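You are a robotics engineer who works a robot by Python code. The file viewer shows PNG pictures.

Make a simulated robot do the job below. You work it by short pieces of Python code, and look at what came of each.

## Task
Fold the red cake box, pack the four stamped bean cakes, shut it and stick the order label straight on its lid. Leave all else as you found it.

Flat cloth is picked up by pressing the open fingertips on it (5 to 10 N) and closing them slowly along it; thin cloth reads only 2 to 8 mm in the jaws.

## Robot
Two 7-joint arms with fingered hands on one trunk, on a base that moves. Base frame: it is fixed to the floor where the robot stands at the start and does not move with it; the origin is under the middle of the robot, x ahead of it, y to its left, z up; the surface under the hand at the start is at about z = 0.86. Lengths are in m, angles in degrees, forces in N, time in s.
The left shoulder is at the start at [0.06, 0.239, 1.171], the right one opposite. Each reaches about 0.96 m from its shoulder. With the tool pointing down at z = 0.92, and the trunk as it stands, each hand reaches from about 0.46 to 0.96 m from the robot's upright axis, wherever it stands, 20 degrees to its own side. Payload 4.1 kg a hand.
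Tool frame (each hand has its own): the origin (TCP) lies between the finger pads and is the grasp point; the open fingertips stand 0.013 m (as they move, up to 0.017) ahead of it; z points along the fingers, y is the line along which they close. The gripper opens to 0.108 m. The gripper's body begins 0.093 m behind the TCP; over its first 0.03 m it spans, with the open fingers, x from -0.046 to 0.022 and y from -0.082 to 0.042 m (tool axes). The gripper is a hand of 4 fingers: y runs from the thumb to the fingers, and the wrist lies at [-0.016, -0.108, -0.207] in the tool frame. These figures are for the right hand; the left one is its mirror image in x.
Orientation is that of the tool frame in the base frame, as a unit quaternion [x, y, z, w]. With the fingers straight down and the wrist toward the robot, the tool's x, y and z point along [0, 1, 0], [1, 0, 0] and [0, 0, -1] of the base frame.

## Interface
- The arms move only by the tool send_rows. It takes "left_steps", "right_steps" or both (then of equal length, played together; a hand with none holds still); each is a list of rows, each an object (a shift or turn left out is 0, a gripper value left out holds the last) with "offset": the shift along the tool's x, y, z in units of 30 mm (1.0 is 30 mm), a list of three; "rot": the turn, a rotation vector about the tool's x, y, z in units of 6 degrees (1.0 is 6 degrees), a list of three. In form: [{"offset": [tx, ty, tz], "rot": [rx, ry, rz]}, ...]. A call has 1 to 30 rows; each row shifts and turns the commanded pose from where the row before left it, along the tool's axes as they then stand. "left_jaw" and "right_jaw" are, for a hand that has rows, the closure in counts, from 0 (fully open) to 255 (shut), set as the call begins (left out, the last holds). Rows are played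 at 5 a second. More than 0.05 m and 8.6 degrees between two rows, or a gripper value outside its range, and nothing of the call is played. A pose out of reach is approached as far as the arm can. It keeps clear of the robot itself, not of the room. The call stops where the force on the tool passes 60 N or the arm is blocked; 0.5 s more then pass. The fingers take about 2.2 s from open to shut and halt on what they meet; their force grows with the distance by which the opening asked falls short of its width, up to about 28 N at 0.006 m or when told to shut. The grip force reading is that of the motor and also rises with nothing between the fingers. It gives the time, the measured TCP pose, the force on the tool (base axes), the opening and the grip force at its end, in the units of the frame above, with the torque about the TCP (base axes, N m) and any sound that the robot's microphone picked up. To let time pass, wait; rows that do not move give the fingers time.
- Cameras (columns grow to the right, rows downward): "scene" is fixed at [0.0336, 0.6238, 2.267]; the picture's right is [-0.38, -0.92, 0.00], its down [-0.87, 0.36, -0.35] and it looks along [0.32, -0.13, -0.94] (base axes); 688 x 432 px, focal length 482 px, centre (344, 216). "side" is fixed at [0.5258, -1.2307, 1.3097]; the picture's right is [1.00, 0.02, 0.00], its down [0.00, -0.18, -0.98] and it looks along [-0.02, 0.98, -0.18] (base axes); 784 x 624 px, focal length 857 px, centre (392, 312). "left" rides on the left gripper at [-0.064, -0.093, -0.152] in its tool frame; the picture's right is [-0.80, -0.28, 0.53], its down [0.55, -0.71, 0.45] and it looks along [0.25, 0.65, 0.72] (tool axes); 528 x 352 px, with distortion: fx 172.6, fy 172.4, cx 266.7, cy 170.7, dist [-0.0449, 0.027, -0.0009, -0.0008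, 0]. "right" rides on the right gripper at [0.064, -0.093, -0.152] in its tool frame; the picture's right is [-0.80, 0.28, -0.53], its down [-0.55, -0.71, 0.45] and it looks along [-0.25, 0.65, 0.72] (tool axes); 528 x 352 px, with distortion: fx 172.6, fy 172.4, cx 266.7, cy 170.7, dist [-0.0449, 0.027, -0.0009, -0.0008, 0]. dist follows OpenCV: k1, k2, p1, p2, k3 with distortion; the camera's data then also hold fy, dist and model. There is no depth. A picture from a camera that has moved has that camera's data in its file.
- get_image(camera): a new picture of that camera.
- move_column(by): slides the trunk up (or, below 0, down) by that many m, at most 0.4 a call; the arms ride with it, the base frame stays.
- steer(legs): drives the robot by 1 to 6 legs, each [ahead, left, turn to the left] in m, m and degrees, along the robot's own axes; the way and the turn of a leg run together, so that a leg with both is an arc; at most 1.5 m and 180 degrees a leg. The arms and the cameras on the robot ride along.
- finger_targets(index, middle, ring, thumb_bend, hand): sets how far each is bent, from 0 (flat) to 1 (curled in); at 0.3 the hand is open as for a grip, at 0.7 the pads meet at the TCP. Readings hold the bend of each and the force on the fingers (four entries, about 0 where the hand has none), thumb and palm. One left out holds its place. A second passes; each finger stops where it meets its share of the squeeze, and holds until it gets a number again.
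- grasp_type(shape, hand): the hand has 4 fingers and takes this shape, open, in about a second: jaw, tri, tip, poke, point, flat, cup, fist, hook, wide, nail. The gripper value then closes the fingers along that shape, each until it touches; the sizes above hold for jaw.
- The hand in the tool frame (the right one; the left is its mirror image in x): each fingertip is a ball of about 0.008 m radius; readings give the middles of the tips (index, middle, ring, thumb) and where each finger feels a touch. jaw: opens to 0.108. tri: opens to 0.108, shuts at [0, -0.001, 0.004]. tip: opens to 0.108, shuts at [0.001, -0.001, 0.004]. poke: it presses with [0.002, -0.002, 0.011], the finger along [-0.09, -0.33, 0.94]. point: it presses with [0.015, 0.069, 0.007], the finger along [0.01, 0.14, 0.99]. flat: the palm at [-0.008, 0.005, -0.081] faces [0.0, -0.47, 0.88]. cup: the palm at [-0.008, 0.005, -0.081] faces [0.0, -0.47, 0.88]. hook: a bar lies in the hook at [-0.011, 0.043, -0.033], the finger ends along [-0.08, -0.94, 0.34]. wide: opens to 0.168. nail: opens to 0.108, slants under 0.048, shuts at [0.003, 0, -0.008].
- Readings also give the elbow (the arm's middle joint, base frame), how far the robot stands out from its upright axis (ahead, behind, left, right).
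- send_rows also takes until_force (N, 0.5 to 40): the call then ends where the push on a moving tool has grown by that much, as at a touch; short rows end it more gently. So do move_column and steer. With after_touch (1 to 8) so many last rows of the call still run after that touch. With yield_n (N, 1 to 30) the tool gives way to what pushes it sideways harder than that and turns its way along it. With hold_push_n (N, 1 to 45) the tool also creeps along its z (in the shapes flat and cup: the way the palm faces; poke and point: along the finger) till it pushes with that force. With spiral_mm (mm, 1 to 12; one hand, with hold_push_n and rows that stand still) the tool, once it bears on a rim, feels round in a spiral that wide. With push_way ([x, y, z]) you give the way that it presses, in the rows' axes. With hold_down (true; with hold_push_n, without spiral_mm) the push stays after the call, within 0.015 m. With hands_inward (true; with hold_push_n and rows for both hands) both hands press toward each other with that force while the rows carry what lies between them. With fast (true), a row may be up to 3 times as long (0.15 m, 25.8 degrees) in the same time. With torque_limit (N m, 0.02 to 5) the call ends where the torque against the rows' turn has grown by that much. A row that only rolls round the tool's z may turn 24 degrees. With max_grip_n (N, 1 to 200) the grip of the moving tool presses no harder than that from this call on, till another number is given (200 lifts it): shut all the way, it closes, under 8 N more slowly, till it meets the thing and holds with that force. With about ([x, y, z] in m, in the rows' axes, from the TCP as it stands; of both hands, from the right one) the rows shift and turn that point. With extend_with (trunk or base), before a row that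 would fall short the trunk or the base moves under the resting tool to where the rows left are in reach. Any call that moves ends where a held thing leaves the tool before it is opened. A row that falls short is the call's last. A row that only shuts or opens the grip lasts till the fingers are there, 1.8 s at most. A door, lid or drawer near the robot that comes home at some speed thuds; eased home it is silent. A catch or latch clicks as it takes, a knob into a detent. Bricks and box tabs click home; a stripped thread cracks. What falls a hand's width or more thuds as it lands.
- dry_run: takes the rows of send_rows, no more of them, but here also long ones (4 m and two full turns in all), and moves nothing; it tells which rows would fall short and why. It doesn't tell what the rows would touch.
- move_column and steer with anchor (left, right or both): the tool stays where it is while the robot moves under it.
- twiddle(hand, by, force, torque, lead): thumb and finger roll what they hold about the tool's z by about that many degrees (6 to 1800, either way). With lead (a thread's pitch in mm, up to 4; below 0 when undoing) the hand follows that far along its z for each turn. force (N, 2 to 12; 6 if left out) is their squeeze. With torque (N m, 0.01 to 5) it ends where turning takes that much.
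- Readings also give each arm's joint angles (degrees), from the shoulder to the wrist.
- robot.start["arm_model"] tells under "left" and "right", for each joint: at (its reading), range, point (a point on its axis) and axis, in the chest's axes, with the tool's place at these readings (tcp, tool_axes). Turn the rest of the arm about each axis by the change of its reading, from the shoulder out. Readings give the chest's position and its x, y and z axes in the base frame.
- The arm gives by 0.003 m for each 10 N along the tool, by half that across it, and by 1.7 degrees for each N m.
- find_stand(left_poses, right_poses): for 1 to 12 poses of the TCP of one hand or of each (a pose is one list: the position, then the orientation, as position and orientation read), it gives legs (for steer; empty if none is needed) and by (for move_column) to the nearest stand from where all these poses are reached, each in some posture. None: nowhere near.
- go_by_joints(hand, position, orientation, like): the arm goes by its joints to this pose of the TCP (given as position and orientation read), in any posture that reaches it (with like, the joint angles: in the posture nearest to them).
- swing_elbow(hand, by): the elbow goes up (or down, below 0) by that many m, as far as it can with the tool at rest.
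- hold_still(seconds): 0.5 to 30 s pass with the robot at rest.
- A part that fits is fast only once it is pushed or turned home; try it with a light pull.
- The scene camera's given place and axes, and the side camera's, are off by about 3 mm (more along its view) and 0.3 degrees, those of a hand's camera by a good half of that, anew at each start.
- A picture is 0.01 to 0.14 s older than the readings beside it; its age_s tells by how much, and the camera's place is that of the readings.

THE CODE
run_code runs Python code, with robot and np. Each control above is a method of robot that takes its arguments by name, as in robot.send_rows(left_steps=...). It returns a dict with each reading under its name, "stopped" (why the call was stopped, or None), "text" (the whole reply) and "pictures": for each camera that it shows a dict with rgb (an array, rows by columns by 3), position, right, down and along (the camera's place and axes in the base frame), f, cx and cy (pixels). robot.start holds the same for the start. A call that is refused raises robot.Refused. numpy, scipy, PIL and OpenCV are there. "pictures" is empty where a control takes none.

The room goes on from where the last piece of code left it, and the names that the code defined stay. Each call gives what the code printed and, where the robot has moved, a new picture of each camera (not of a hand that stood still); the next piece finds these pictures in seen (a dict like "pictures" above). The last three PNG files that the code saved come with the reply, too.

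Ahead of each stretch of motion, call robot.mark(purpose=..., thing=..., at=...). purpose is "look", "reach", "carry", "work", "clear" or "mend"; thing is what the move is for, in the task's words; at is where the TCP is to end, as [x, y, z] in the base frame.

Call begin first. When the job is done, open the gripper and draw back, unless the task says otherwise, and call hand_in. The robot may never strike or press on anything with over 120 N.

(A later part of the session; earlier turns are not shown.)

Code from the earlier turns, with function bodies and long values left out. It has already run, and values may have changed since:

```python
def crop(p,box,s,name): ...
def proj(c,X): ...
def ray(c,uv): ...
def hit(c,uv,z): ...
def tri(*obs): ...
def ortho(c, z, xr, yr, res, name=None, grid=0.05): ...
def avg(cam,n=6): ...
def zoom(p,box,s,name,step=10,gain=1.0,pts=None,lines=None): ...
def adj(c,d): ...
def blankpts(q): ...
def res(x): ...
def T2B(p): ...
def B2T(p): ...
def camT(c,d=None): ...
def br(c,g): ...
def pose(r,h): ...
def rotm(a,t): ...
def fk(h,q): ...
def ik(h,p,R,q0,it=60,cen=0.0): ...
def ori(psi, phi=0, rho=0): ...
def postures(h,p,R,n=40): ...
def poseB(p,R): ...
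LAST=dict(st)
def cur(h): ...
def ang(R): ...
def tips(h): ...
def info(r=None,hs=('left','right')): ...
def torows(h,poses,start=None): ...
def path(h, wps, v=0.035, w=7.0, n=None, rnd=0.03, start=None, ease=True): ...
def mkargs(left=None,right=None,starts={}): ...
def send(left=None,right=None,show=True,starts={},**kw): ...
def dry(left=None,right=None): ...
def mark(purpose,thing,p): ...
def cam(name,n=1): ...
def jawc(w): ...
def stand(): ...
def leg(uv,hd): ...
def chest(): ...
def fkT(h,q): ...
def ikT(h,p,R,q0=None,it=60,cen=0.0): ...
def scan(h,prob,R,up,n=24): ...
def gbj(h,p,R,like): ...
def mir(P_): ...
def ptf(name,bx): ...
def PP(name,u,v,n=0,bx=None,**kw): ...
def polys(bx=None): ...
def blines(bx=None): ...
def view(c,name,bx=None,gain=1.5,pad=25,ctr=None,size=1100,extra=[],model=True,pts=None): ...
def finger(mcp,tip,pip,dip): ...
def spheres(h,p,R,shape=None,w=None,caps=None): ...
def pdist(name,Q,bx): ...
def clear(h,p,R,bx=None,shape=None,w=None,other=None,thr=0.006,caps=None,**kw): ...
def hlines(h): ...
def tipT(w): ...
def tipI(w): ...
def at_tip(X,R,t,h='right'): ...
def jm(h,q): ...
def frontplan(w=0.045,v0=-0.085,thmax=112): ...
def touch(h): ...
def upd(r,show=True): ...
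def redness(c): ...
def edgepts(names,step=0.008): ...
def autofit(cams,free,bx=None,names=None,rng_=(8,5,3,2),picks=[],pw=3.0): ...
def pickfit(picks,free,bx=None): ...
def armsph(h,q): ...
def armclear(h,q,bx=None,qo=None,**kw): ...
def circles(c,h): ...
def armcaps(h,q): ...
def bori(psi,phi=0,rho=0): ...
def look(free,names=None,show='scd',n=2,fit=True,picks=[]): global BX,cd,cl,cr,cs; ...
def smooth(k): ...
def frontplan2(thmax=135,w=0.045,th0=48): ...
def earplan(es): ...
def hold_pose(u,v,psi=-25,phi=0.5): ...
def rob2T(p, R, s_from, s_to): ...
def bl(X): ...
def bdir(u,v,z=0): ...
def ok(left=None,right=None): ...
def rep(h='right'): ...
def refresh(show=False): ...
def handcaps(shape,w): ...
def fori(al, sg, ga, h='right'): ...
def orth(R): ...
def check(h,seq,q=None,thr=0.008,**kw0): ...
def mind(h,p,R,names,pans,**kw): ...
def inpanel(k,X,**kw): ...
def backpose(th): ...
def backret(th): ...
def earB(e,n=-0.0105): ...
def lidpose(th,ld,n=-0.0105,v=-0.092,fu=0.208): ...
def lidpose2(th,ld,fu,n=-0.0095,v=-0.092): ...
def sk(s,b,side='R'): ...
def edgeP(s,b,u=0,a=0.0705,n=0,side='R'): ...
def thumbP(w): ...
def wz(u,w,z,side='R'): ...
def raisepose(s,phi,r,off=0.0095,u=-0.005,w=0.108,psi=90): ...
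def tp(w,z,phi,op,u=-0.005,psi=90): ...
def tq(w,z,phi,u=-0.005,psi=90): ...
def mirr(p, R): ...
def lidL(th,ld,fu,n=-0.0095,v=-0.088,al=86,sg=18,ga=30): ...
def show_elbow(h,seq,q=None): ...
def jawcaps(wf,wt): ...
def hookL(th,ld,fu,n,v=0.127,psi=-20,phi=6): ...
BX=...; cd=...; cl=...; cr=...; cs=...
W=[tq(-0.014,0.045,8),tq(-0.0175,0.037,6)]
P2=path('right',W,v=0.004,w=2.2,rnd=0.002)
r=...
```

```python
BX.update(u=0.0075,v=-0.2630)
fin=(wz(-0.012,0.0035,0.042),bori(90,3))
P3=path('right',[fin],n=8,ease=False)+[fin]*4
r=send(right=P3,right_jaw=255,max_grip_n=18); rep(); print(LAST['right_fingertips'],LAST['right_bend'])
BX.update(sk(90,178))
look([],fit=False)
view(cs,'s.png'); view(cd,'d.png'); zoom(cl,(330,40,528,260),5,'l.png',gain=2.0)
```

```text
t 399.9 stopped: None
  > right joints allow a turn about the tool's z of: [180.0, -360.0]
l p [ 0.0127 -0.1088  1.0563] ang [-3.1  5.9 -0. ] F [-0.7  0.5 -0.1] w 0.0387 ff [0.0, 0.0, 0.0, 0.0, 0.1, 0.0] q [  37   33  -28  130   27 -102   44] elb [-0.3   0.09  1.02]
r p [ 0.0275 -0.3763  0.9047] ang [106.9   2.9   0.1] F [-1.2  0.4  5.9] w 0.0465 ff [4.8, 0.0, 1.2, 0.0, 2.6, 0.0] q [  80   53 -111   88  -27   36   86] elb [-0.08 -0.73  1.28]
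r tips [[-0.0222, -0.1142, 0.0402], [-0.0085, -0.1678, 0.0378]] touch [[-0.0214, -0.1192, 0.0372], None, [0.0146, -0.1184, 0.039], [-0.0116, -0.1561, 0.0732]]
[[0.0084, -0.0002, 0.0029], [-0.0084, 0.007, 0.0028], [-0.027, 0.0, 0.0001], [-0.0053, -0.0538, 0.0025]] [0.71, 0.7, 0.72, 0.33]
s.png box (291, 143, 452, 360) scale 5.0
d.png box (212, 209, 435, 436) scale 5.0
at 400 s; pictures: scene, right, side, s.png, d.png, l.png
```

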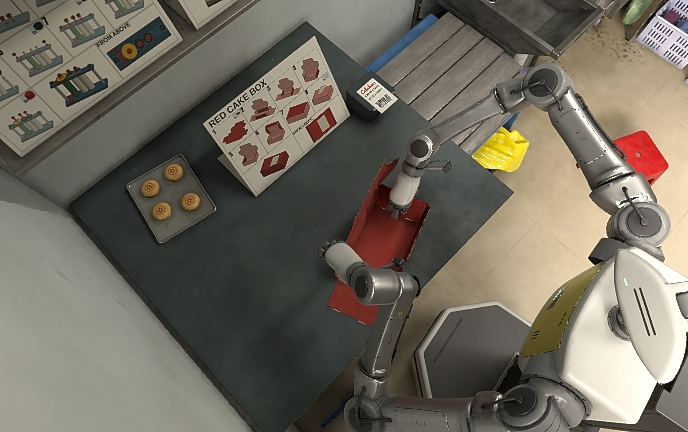

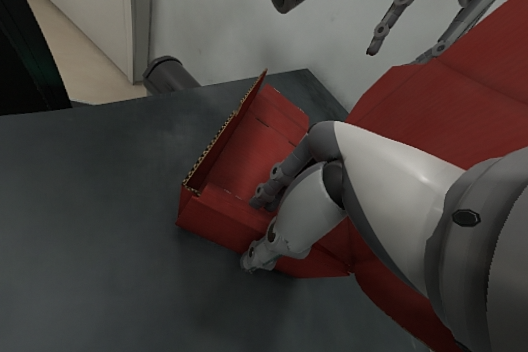

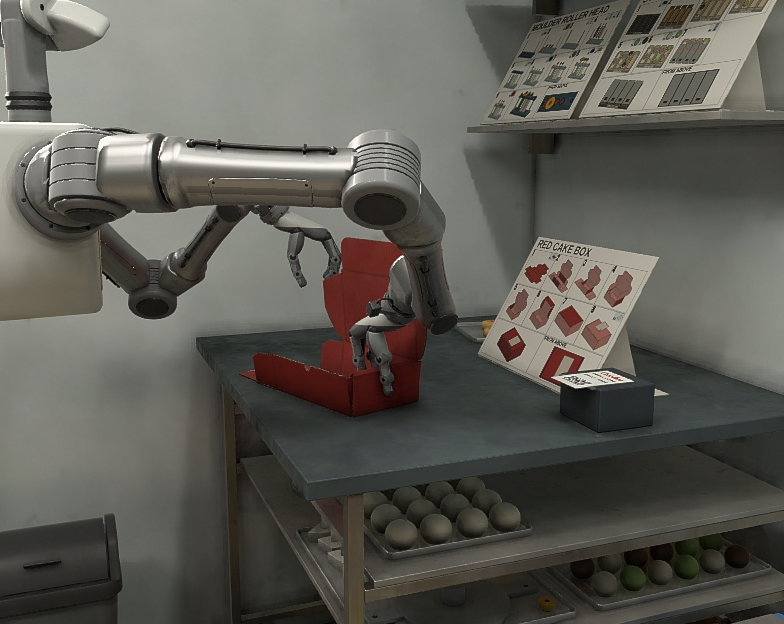

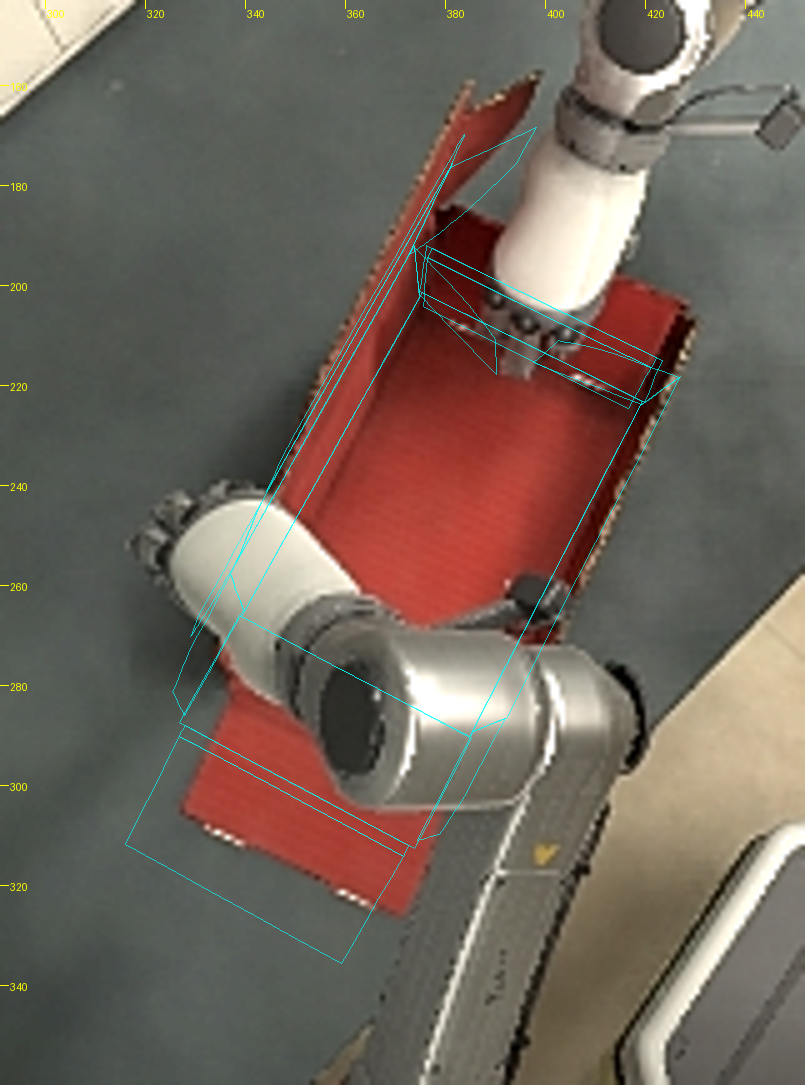

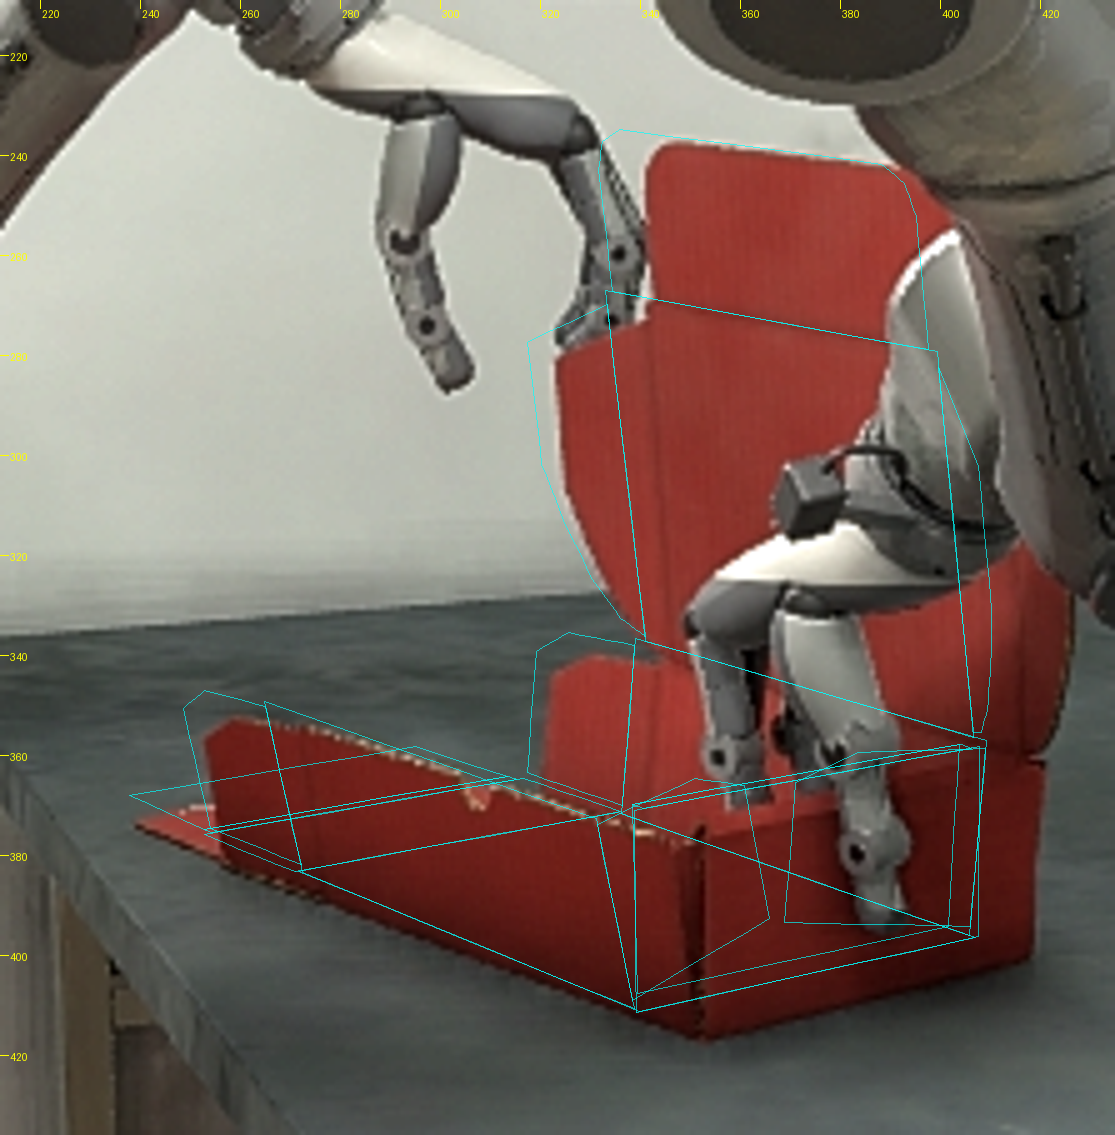

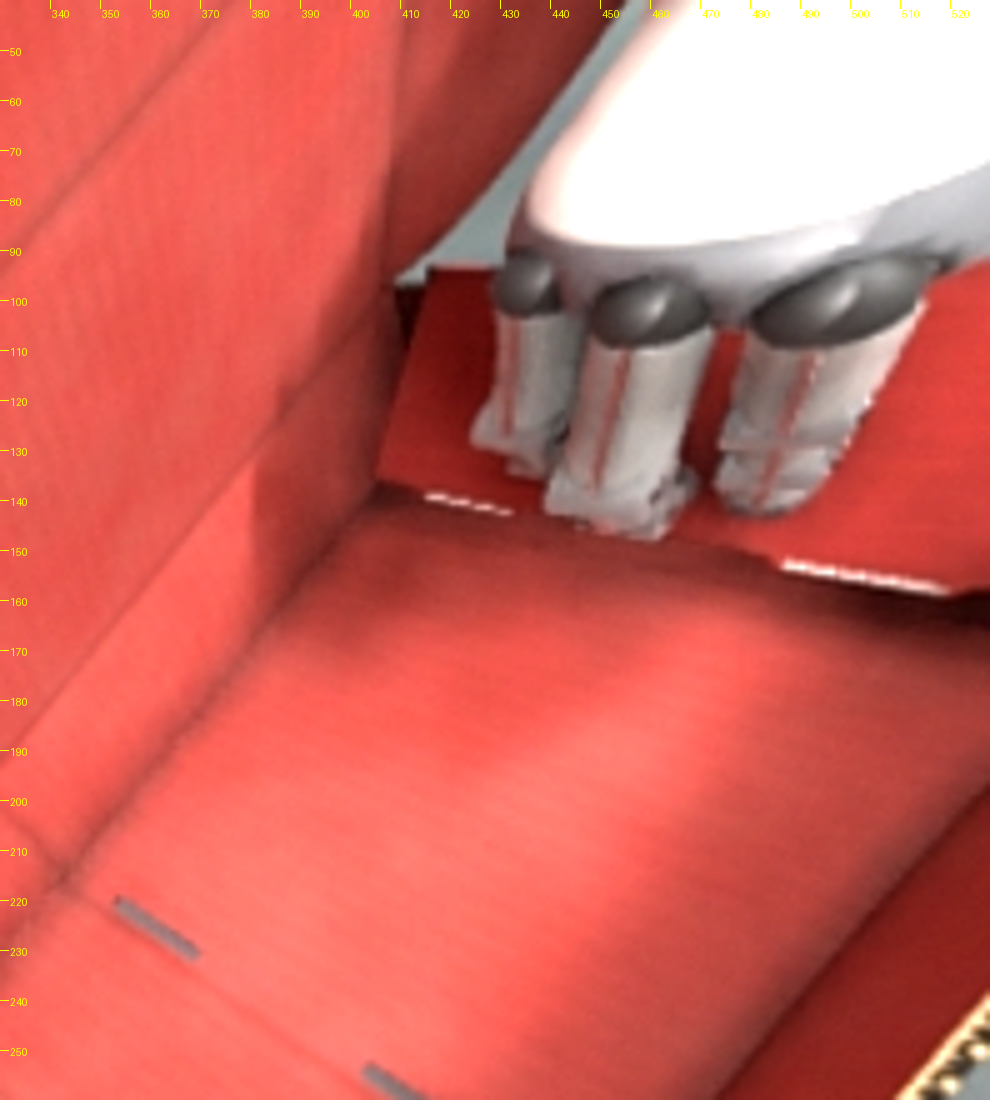

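```python
refresh(True); rep(); print(LAST['right_fingertips'],LAST['right_bend'],LAST['right_shape'],LAST['right_gripper_force'])
BX.update(u=0.014,v=-0.298,yaw=19,back=82,front=79); BX.update(sk(88,140))
look([],fit=False)
BX=autofit([cs,cd],['u','v','yaw','back','lid','front'],names=['base','sL','iL','back','lid','front','eBL','eFL','flap','wL','sR'])
view(cs,'s.png'); view(cd,'d.png'); view(cr,'r.png'); rep()
```

```text
t 400.4 stopped: None
l p [ 0.0126 -0.1088  1.0564] ang [-3.1  5.9 -0. ] F [ 0.3 -0.1 -0.1] w 0.0387 ff [0.0, 0.1, 0.1, 0.0, 0.1, 0.0] q [  37   33  -28  130   27 -102   44] elb [-0.3   0.09  1.02]
r p [ 0.0274 -0.3762  0.9047] ang [106.9   3.2  -0. ] F [-0.4  0.1  5.3] w 0.0463 ff [4.8, 0.0, 1.3, 0.0, 2.1, 0.1] q [  80   53 -111   88  -27   36   86] elb [-0.08 -0.73  1.28]
r tips [[-0.0218, -0.1149, 0.0406], [-0.0086, -0.1677, 0.0376]] touch [[-0.0218, -0.1192, 0.0369], None, [0.0139, -0.119, 0.0384], [-0.0117, -0.1567, 0.0729]]
[[0.0079, -0.0009, 0.0025], [-0.0084, 0.007, 0.0028], [-0.027, 0.0, 0.0001], [-0.0053, -0.0538, 0.0025]] [0.71, 0.7, 0.72, 0.34] jaw 4.6
{'u': 0.0084, 'v': -0.2992, 'yaw': 20.0, 'back': 71.4, 'lid': 25.4, 'front': 86.5} n 423 med 0.6
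s.png box (303, 132, 455, 352) scale 5.0
d.png box (211, 212, 453, 441) scale 4.5
r.png box (146, 0, 528, 352) scale 3.0
r tips [[-0.0165, -0.0793, 0.0406], [-0.0061, -0.1327, 0.0376]] touch [[-0.0167, -0.0836, 0.0369], None, [0.0189, -0.0853, 0.0384], [-0.0086, -0.1215, 0.0729]]
at 400 s; pictures: scene, side, s.png, d.png, r.png
```

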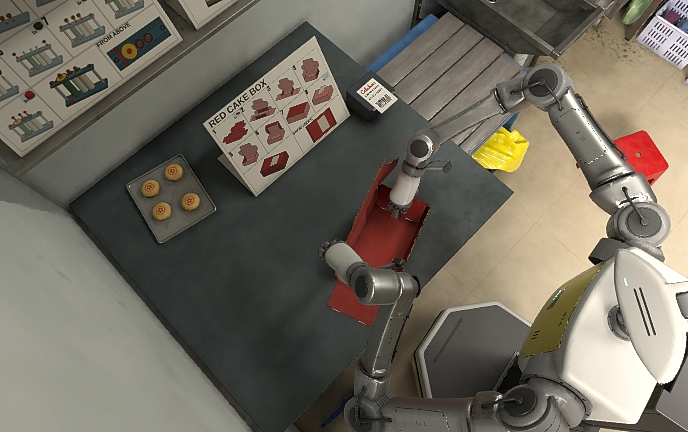

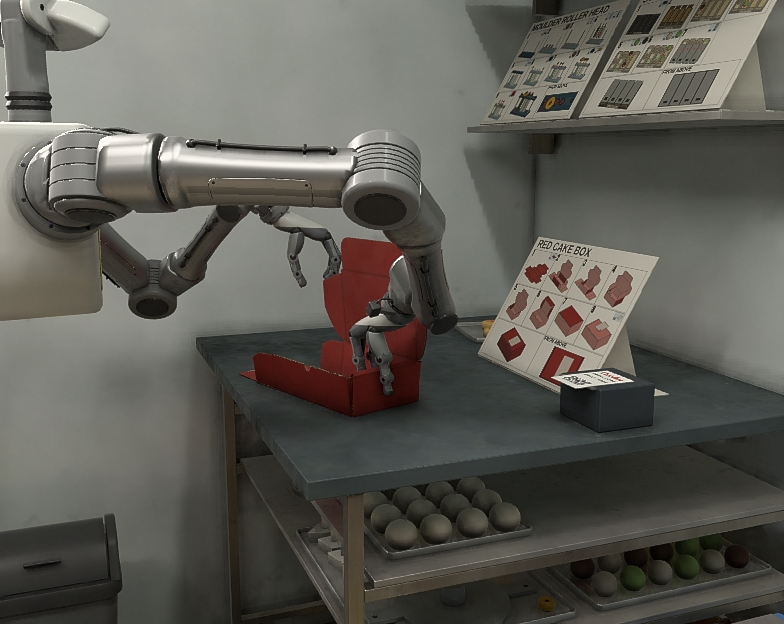

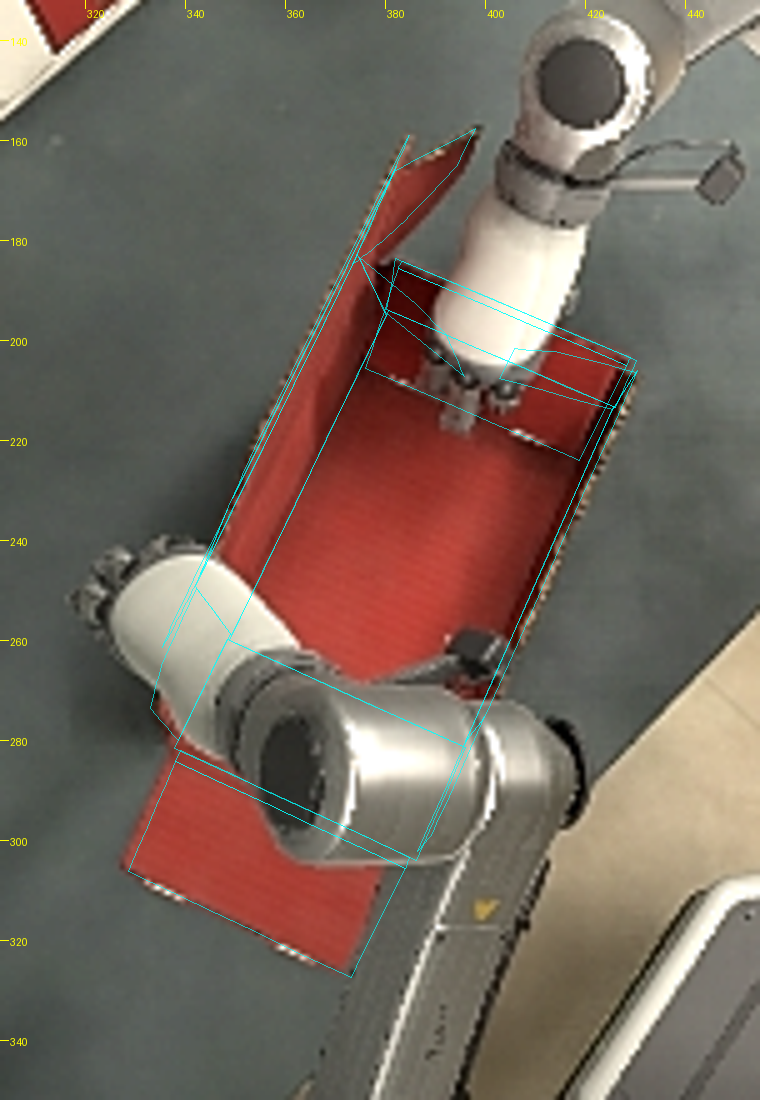

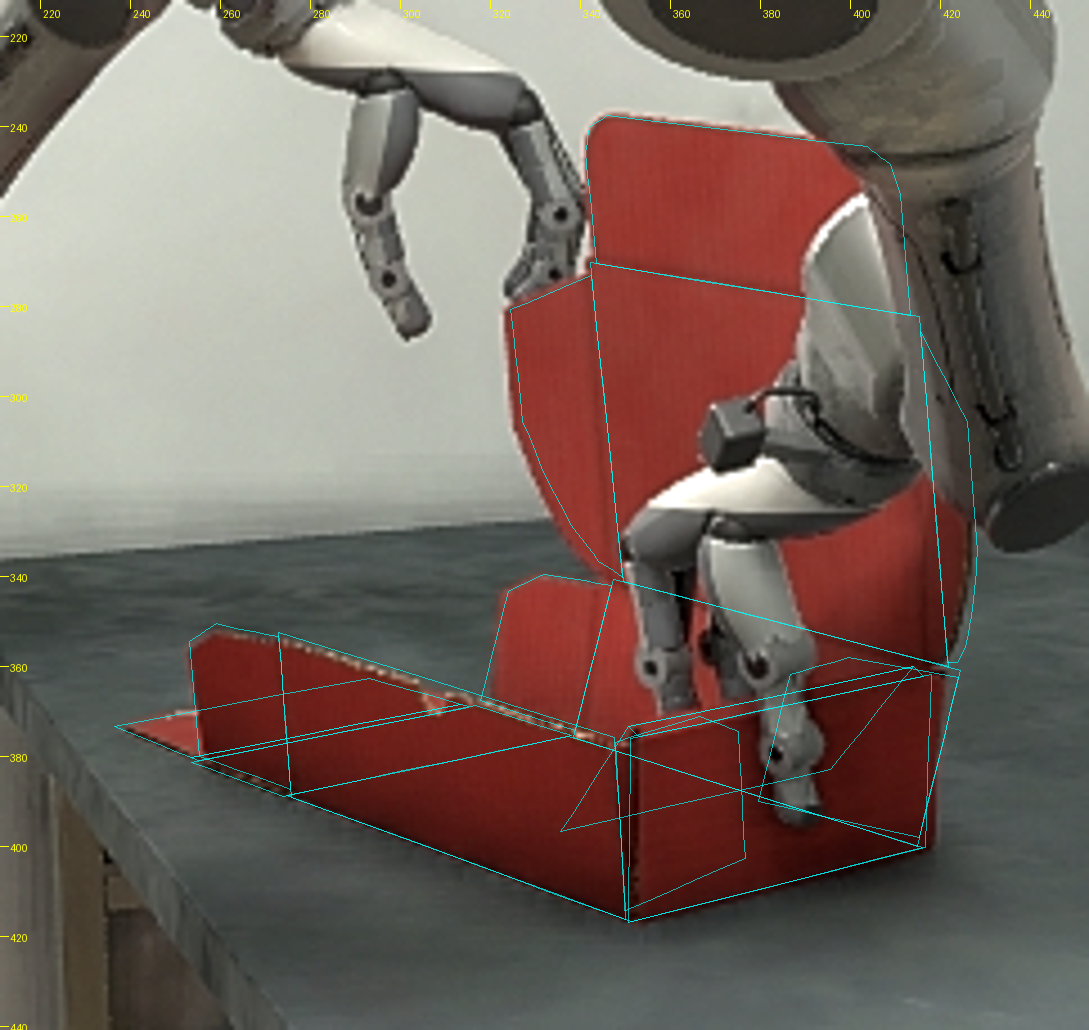

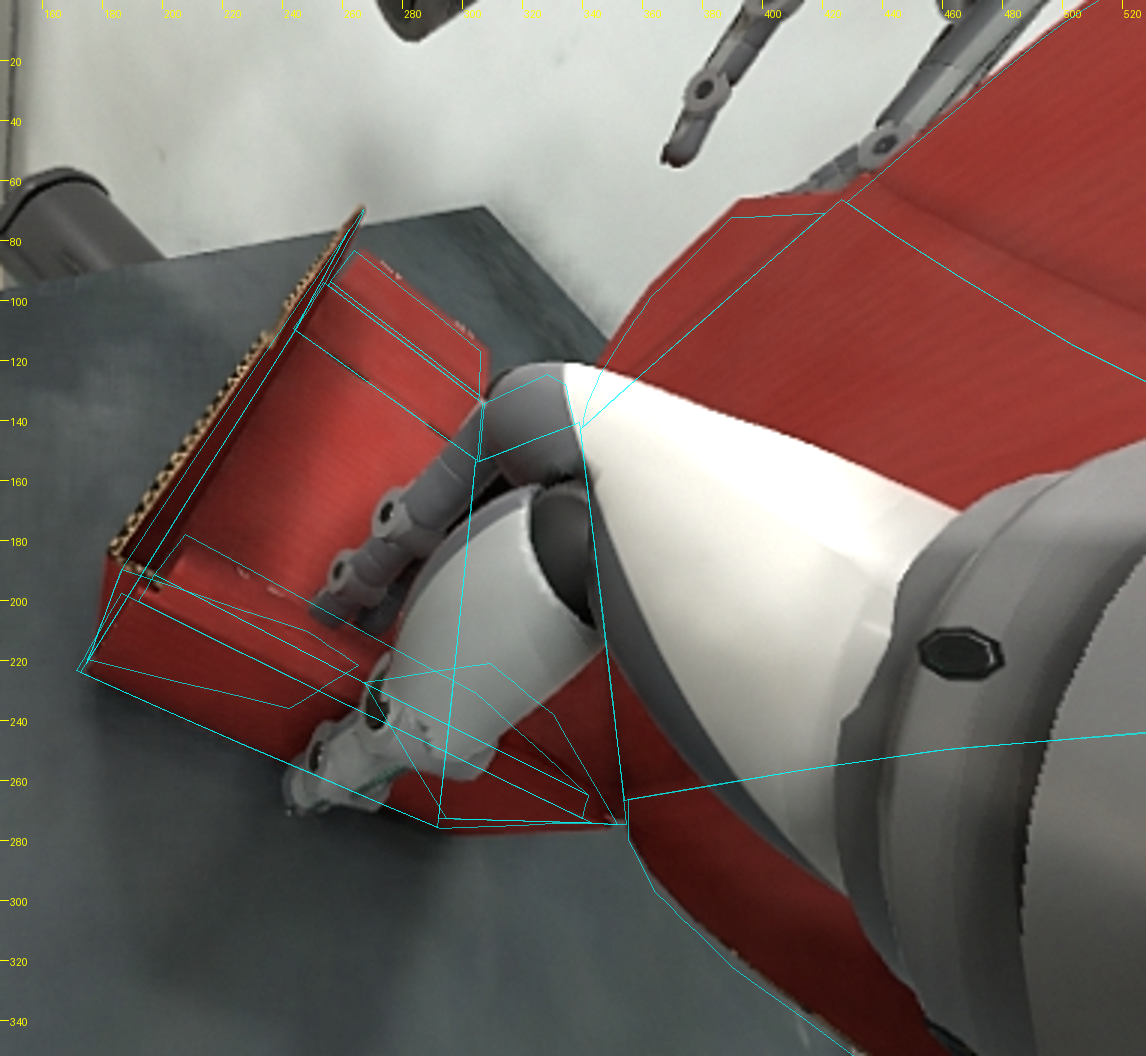

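```python
BX.update(u=0.011,v=-0.2985,yaw=19.2,back=81,lid=13,front=80)
p,R=cur('left'); tg=(p+bdir(0.02,0.06,0.0),R)
print(bl(tips('left')).round(3))
PL=path('left',[tg],v=0.018)
if ok(left=PL):
    mark('clear','lid of the cake box',tg[0]); r=send(left=PL,show=False)
mark('work','right inner wall of the cake box',cur('right')[0])
r=upd(robot.finger_targets(hand='right',thumb_bend=0.72)); rep(); print(LAST['right_fingertips'],LAST['right_bend'])
refresh(True); print(LAST['right_fingertips'],LAST['right_bend'])
look([],fit=False)
view(cs,'s.png',model=False); view(cd,'d.png',model=False); zoom(cl,(330,40,528,260),5,'l.png',gain=2.0)
```

```text
[[0.086 0.161 0.193]
 [0.093 0.177 0.193]
 [0.101 0.193 0.198]
 [0.04  0.192 0.189]]
t 403.0 stopped: None
l p [ 0.011  -0.0449  1.0561] ang [-3.1  5.9 -0. ] F [ 0.  -0.2 -0.2] w 0.0387 ff [0.1, 0.1, 0.0, 0.0, 0.0, 0.0] q [ 33  38 -21 130  33 -97  38] elb [-0.33  0.13  1.03]
r p [ 0.0287 -0.3774  0.9029] ang [106.9   3.    0. ] F [ 0.2 -1.2  2.8] w 0.0333 ff [6.6, 0.1, 1.0, 0.0, 6.6, 0.0] q [  80   53 -111   87  -27   36   86] elb [-0.08 -0.73  1.28]
r tips [[-0.0167, -0.0807, 0.0383], [-0.0059, -0.1275, 0.0354]] touch [[-0.0169, -0.0853, 0.0349], None, [0.0182, -0.0853, 0.0375], [-0.0056, -0.1216, 0.0367]]
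[[0.0075, -0.0008, 0.003], [-0.0084, 0.007, 0.0028], [-0.0287, 0.0004, 0.0005], [-0.0052, -0.0472, 0.0034]] [0.71, 0.7, 0.71, 0.47]
t 403.5 stopped: None
l p [ 0.011  -0.0449  1.0562] ang [-3.1  5.9 -0. ] F [-0.5  0.1  0.3] w 0.0387 ff [0.0, 0.0, 0.1, 0.1, 0.0, 0.0] q [ 33  38 -21 130  33 -97  38] elb [-0.33  0.13  1.03]
r p [ 0.0287 -0.3774  0.9028] ang [106.9   3.    0. ] F [ 1.8 -1.7  4.6] w 0.0333 ff [6.4, 0.0, 0.8, 0.0, 6.6, 0.0] q [  80   53 -111   87  -27   36   86] elb [-0.08 -0.73  1.28]
[[0.0078, -0.0006, 0.0035], [-0.0084, 0.007, 0.0028], [-0.0287, 0.0004, 0.0005], [-0.0052, -0.0472, 0.0034]] [0.71, 0.7, 0.71, 0.47]
s.png box (301, 132, 457, 351) scale 5.0
d.png box (213, 210, 450, 441) scale 4.5
at 404 s; pictures: scene, right, left, side, s.png, d.png, l.png
```

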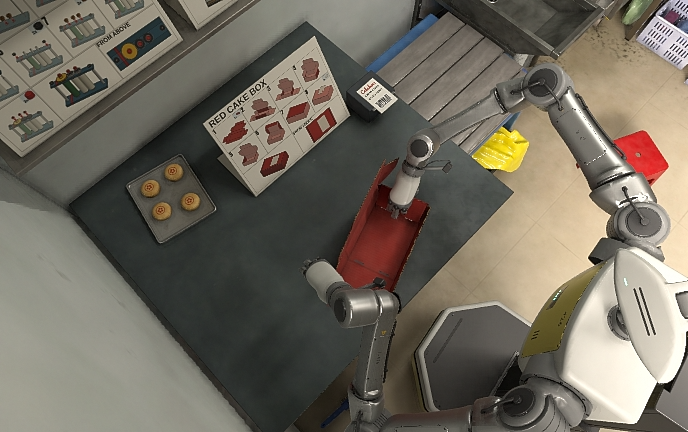

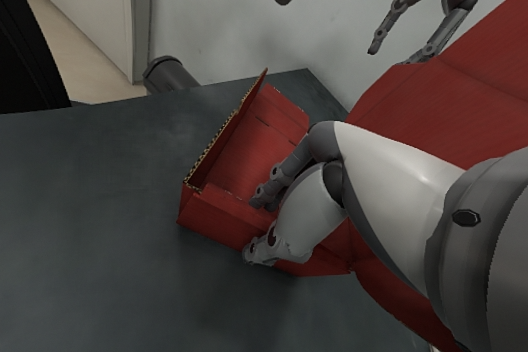

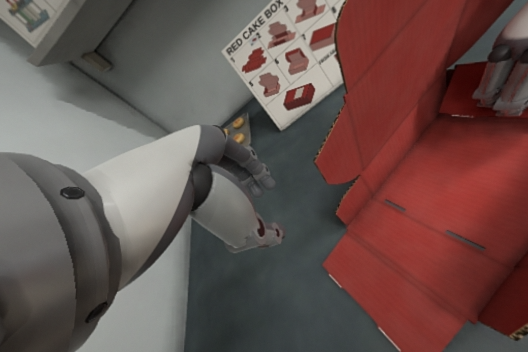

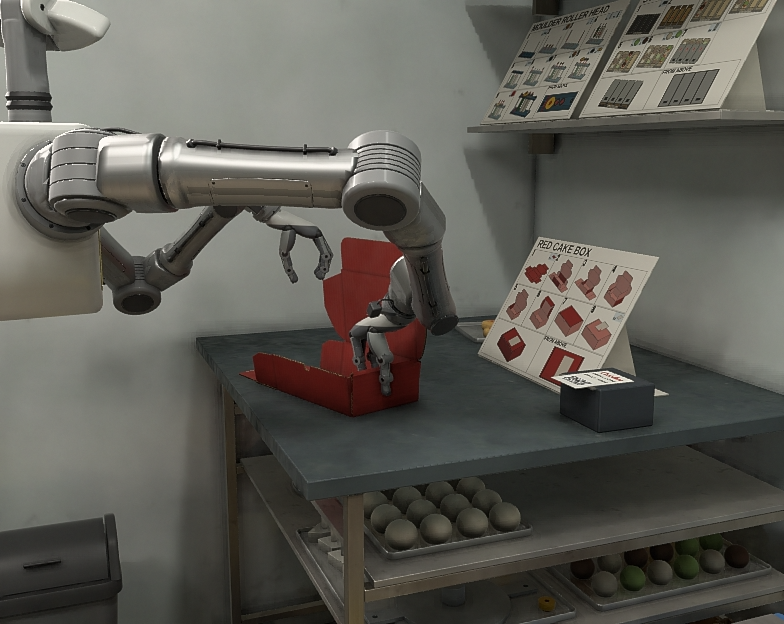

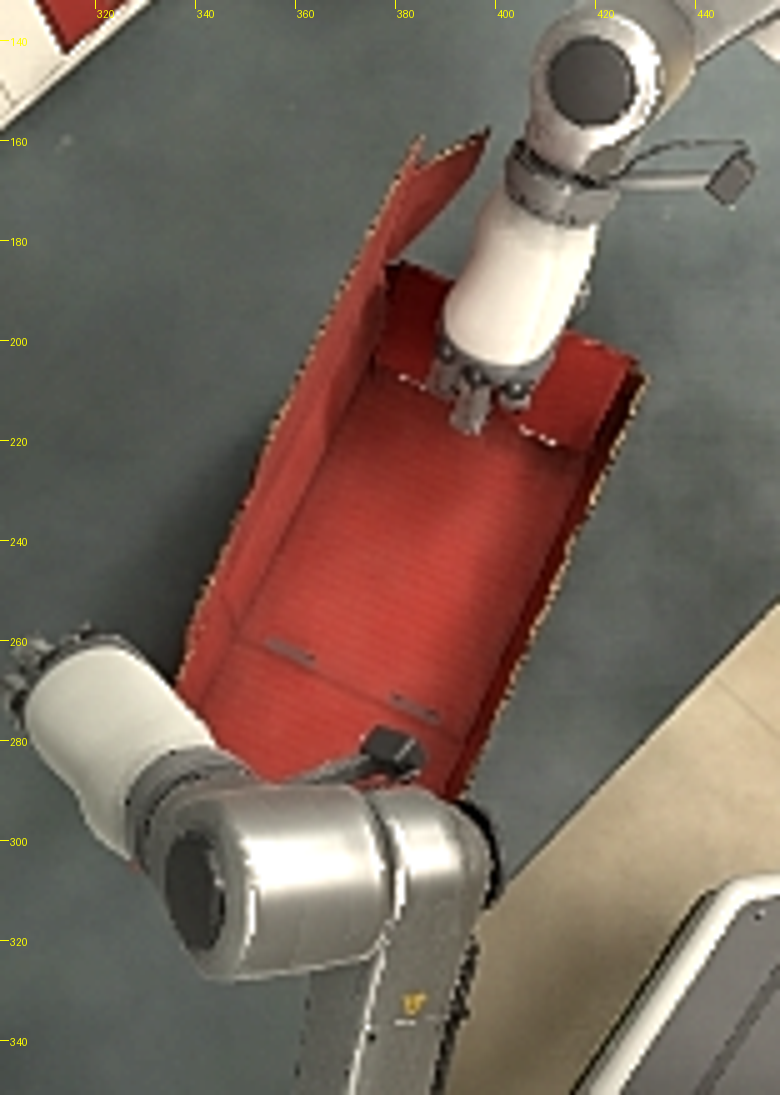

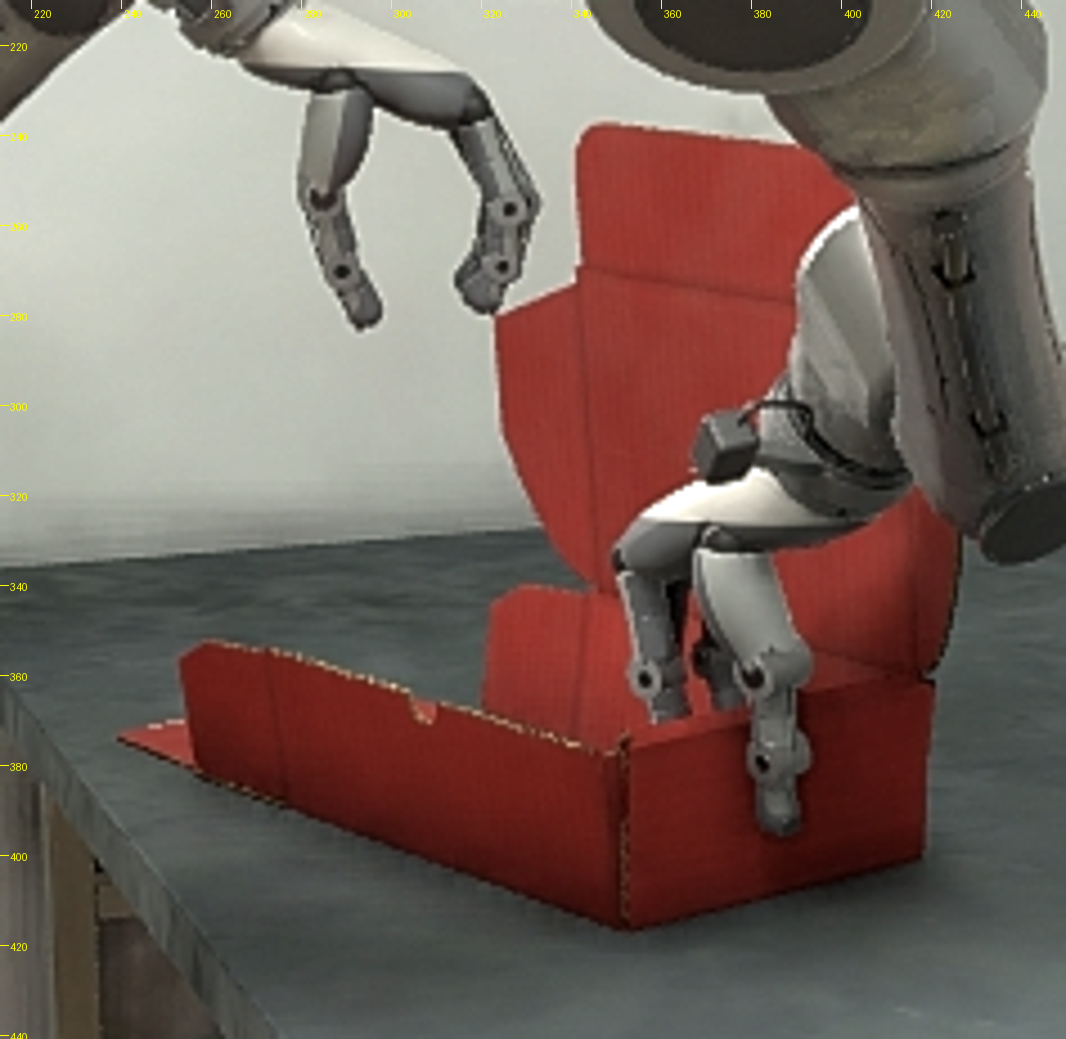

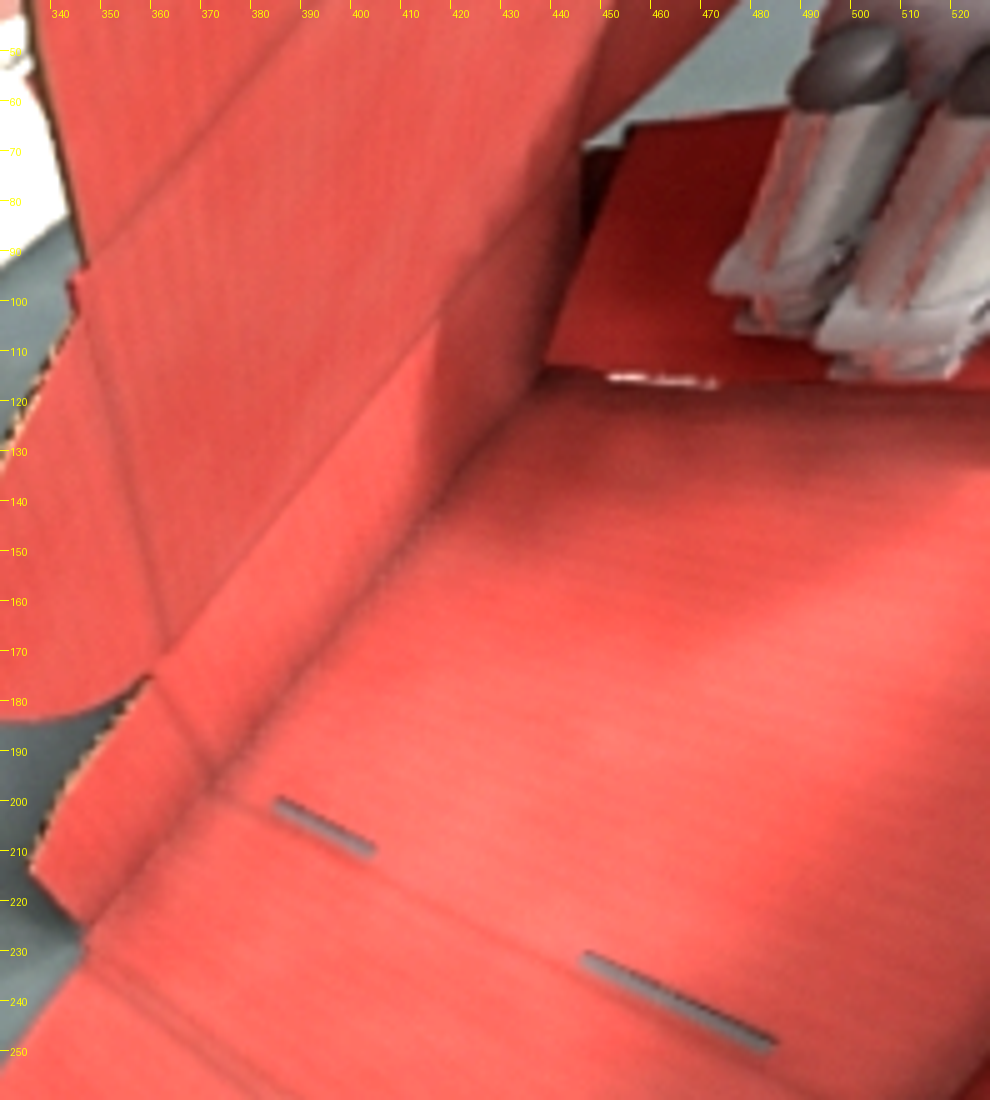

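```python
r=send(right=[cur('right')],max_grip_n=200,show=False)
r=upd(robot.finger_targets(hand='right',thumb_bend=0.72)); rep(); print(LAST['right_fingertips'],LAST['right_bend'])
refresh(True); print(LAST['right_fingertips'],LAST['right_bend'])
look([],fit=False)
view(cs,'s.png',model=False); view(cd,'d.png',model=False); zoom(cl,(380,30,528,200),6,'l.png',gain=2.0)
```

```text
t 404.7 stopped: None
l p [ 0.011  -0.0451  1.0562] ang [-3.1  5.9  0.1] F [-0.5  0.3  0.2] w 0.0387 ff [0.0, 0.0, 0.0, 0.1, 0.0, 0.0] q [ 33  38 -21 130  33 -97  38] elb [-0.33  0.13  1.03]
r p [ 0.0287 -0.378   0.9031] ang [106.9   2.9  -0.2] F [ 0.3 -2.6  4.8] w 0.0318 ff [6.3, 0.0, 3.6, 0.1, 11.5, 0.0] q [  80   53 -111   87  -28   36   86] elb [-0.08 -0.73  1.28]
r tips [[-0.0185, -0.0774, 0.0372], [-0.0055, -0.1229, 0.036]] touch [[-0.0188, -0.082, 0.0335], None, [0.0198, -0.0834, 0.0363], [-0.0072, -0.117, 0.0345]]
[[0.0093, 0.0029, 0.0044], [-0.0084, 0.007, 0.0028], [-0.028, 0.0027, 0.0005], [-0.0055, -0.0421, 0.0034]] [0.7, 0.7, 0.71, 0.5]
t 405.2 stopped: None
l p [ 0.011  -0.045   1.0562] ang [-3.1  5.9  0.1] F [ 0.7 -0.9  0.2] w 0.0387 ff [0.0, 0.0, 0.1, 0.0, 0.0, 0.1] q [ 33  38 -21 130  33 -97  38] elb [-0.33  0.13  1.03]
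r p [ 0.0287 -0.3777  0.903 ] ang [106.9   2.9  -0.2] F [ 0.5 -1.8  4.5] w 0.0316 ff [7.8, 0.0, 2.9, 0.0, 11.6, 0.1] q [  80   53 -111   87  -28   36   86] elb [-0.08 -0.73  1.28]
[[0.0093, 0.0029, 0.0041], [-0.0084, 0.007, 0.0028], [-0.028, 0.0027, 0.0005], [-0.0055, -0.0421, 0.0034]] [0.7, 0.7, 0.71, 0.49]
s.png box (301, 132, 457, 351) scale 5.0
d.png box (213, 210, 450, 441) scale 4.5
at 405 s; pictures: scene, side, s.png, d.png, l.png
```

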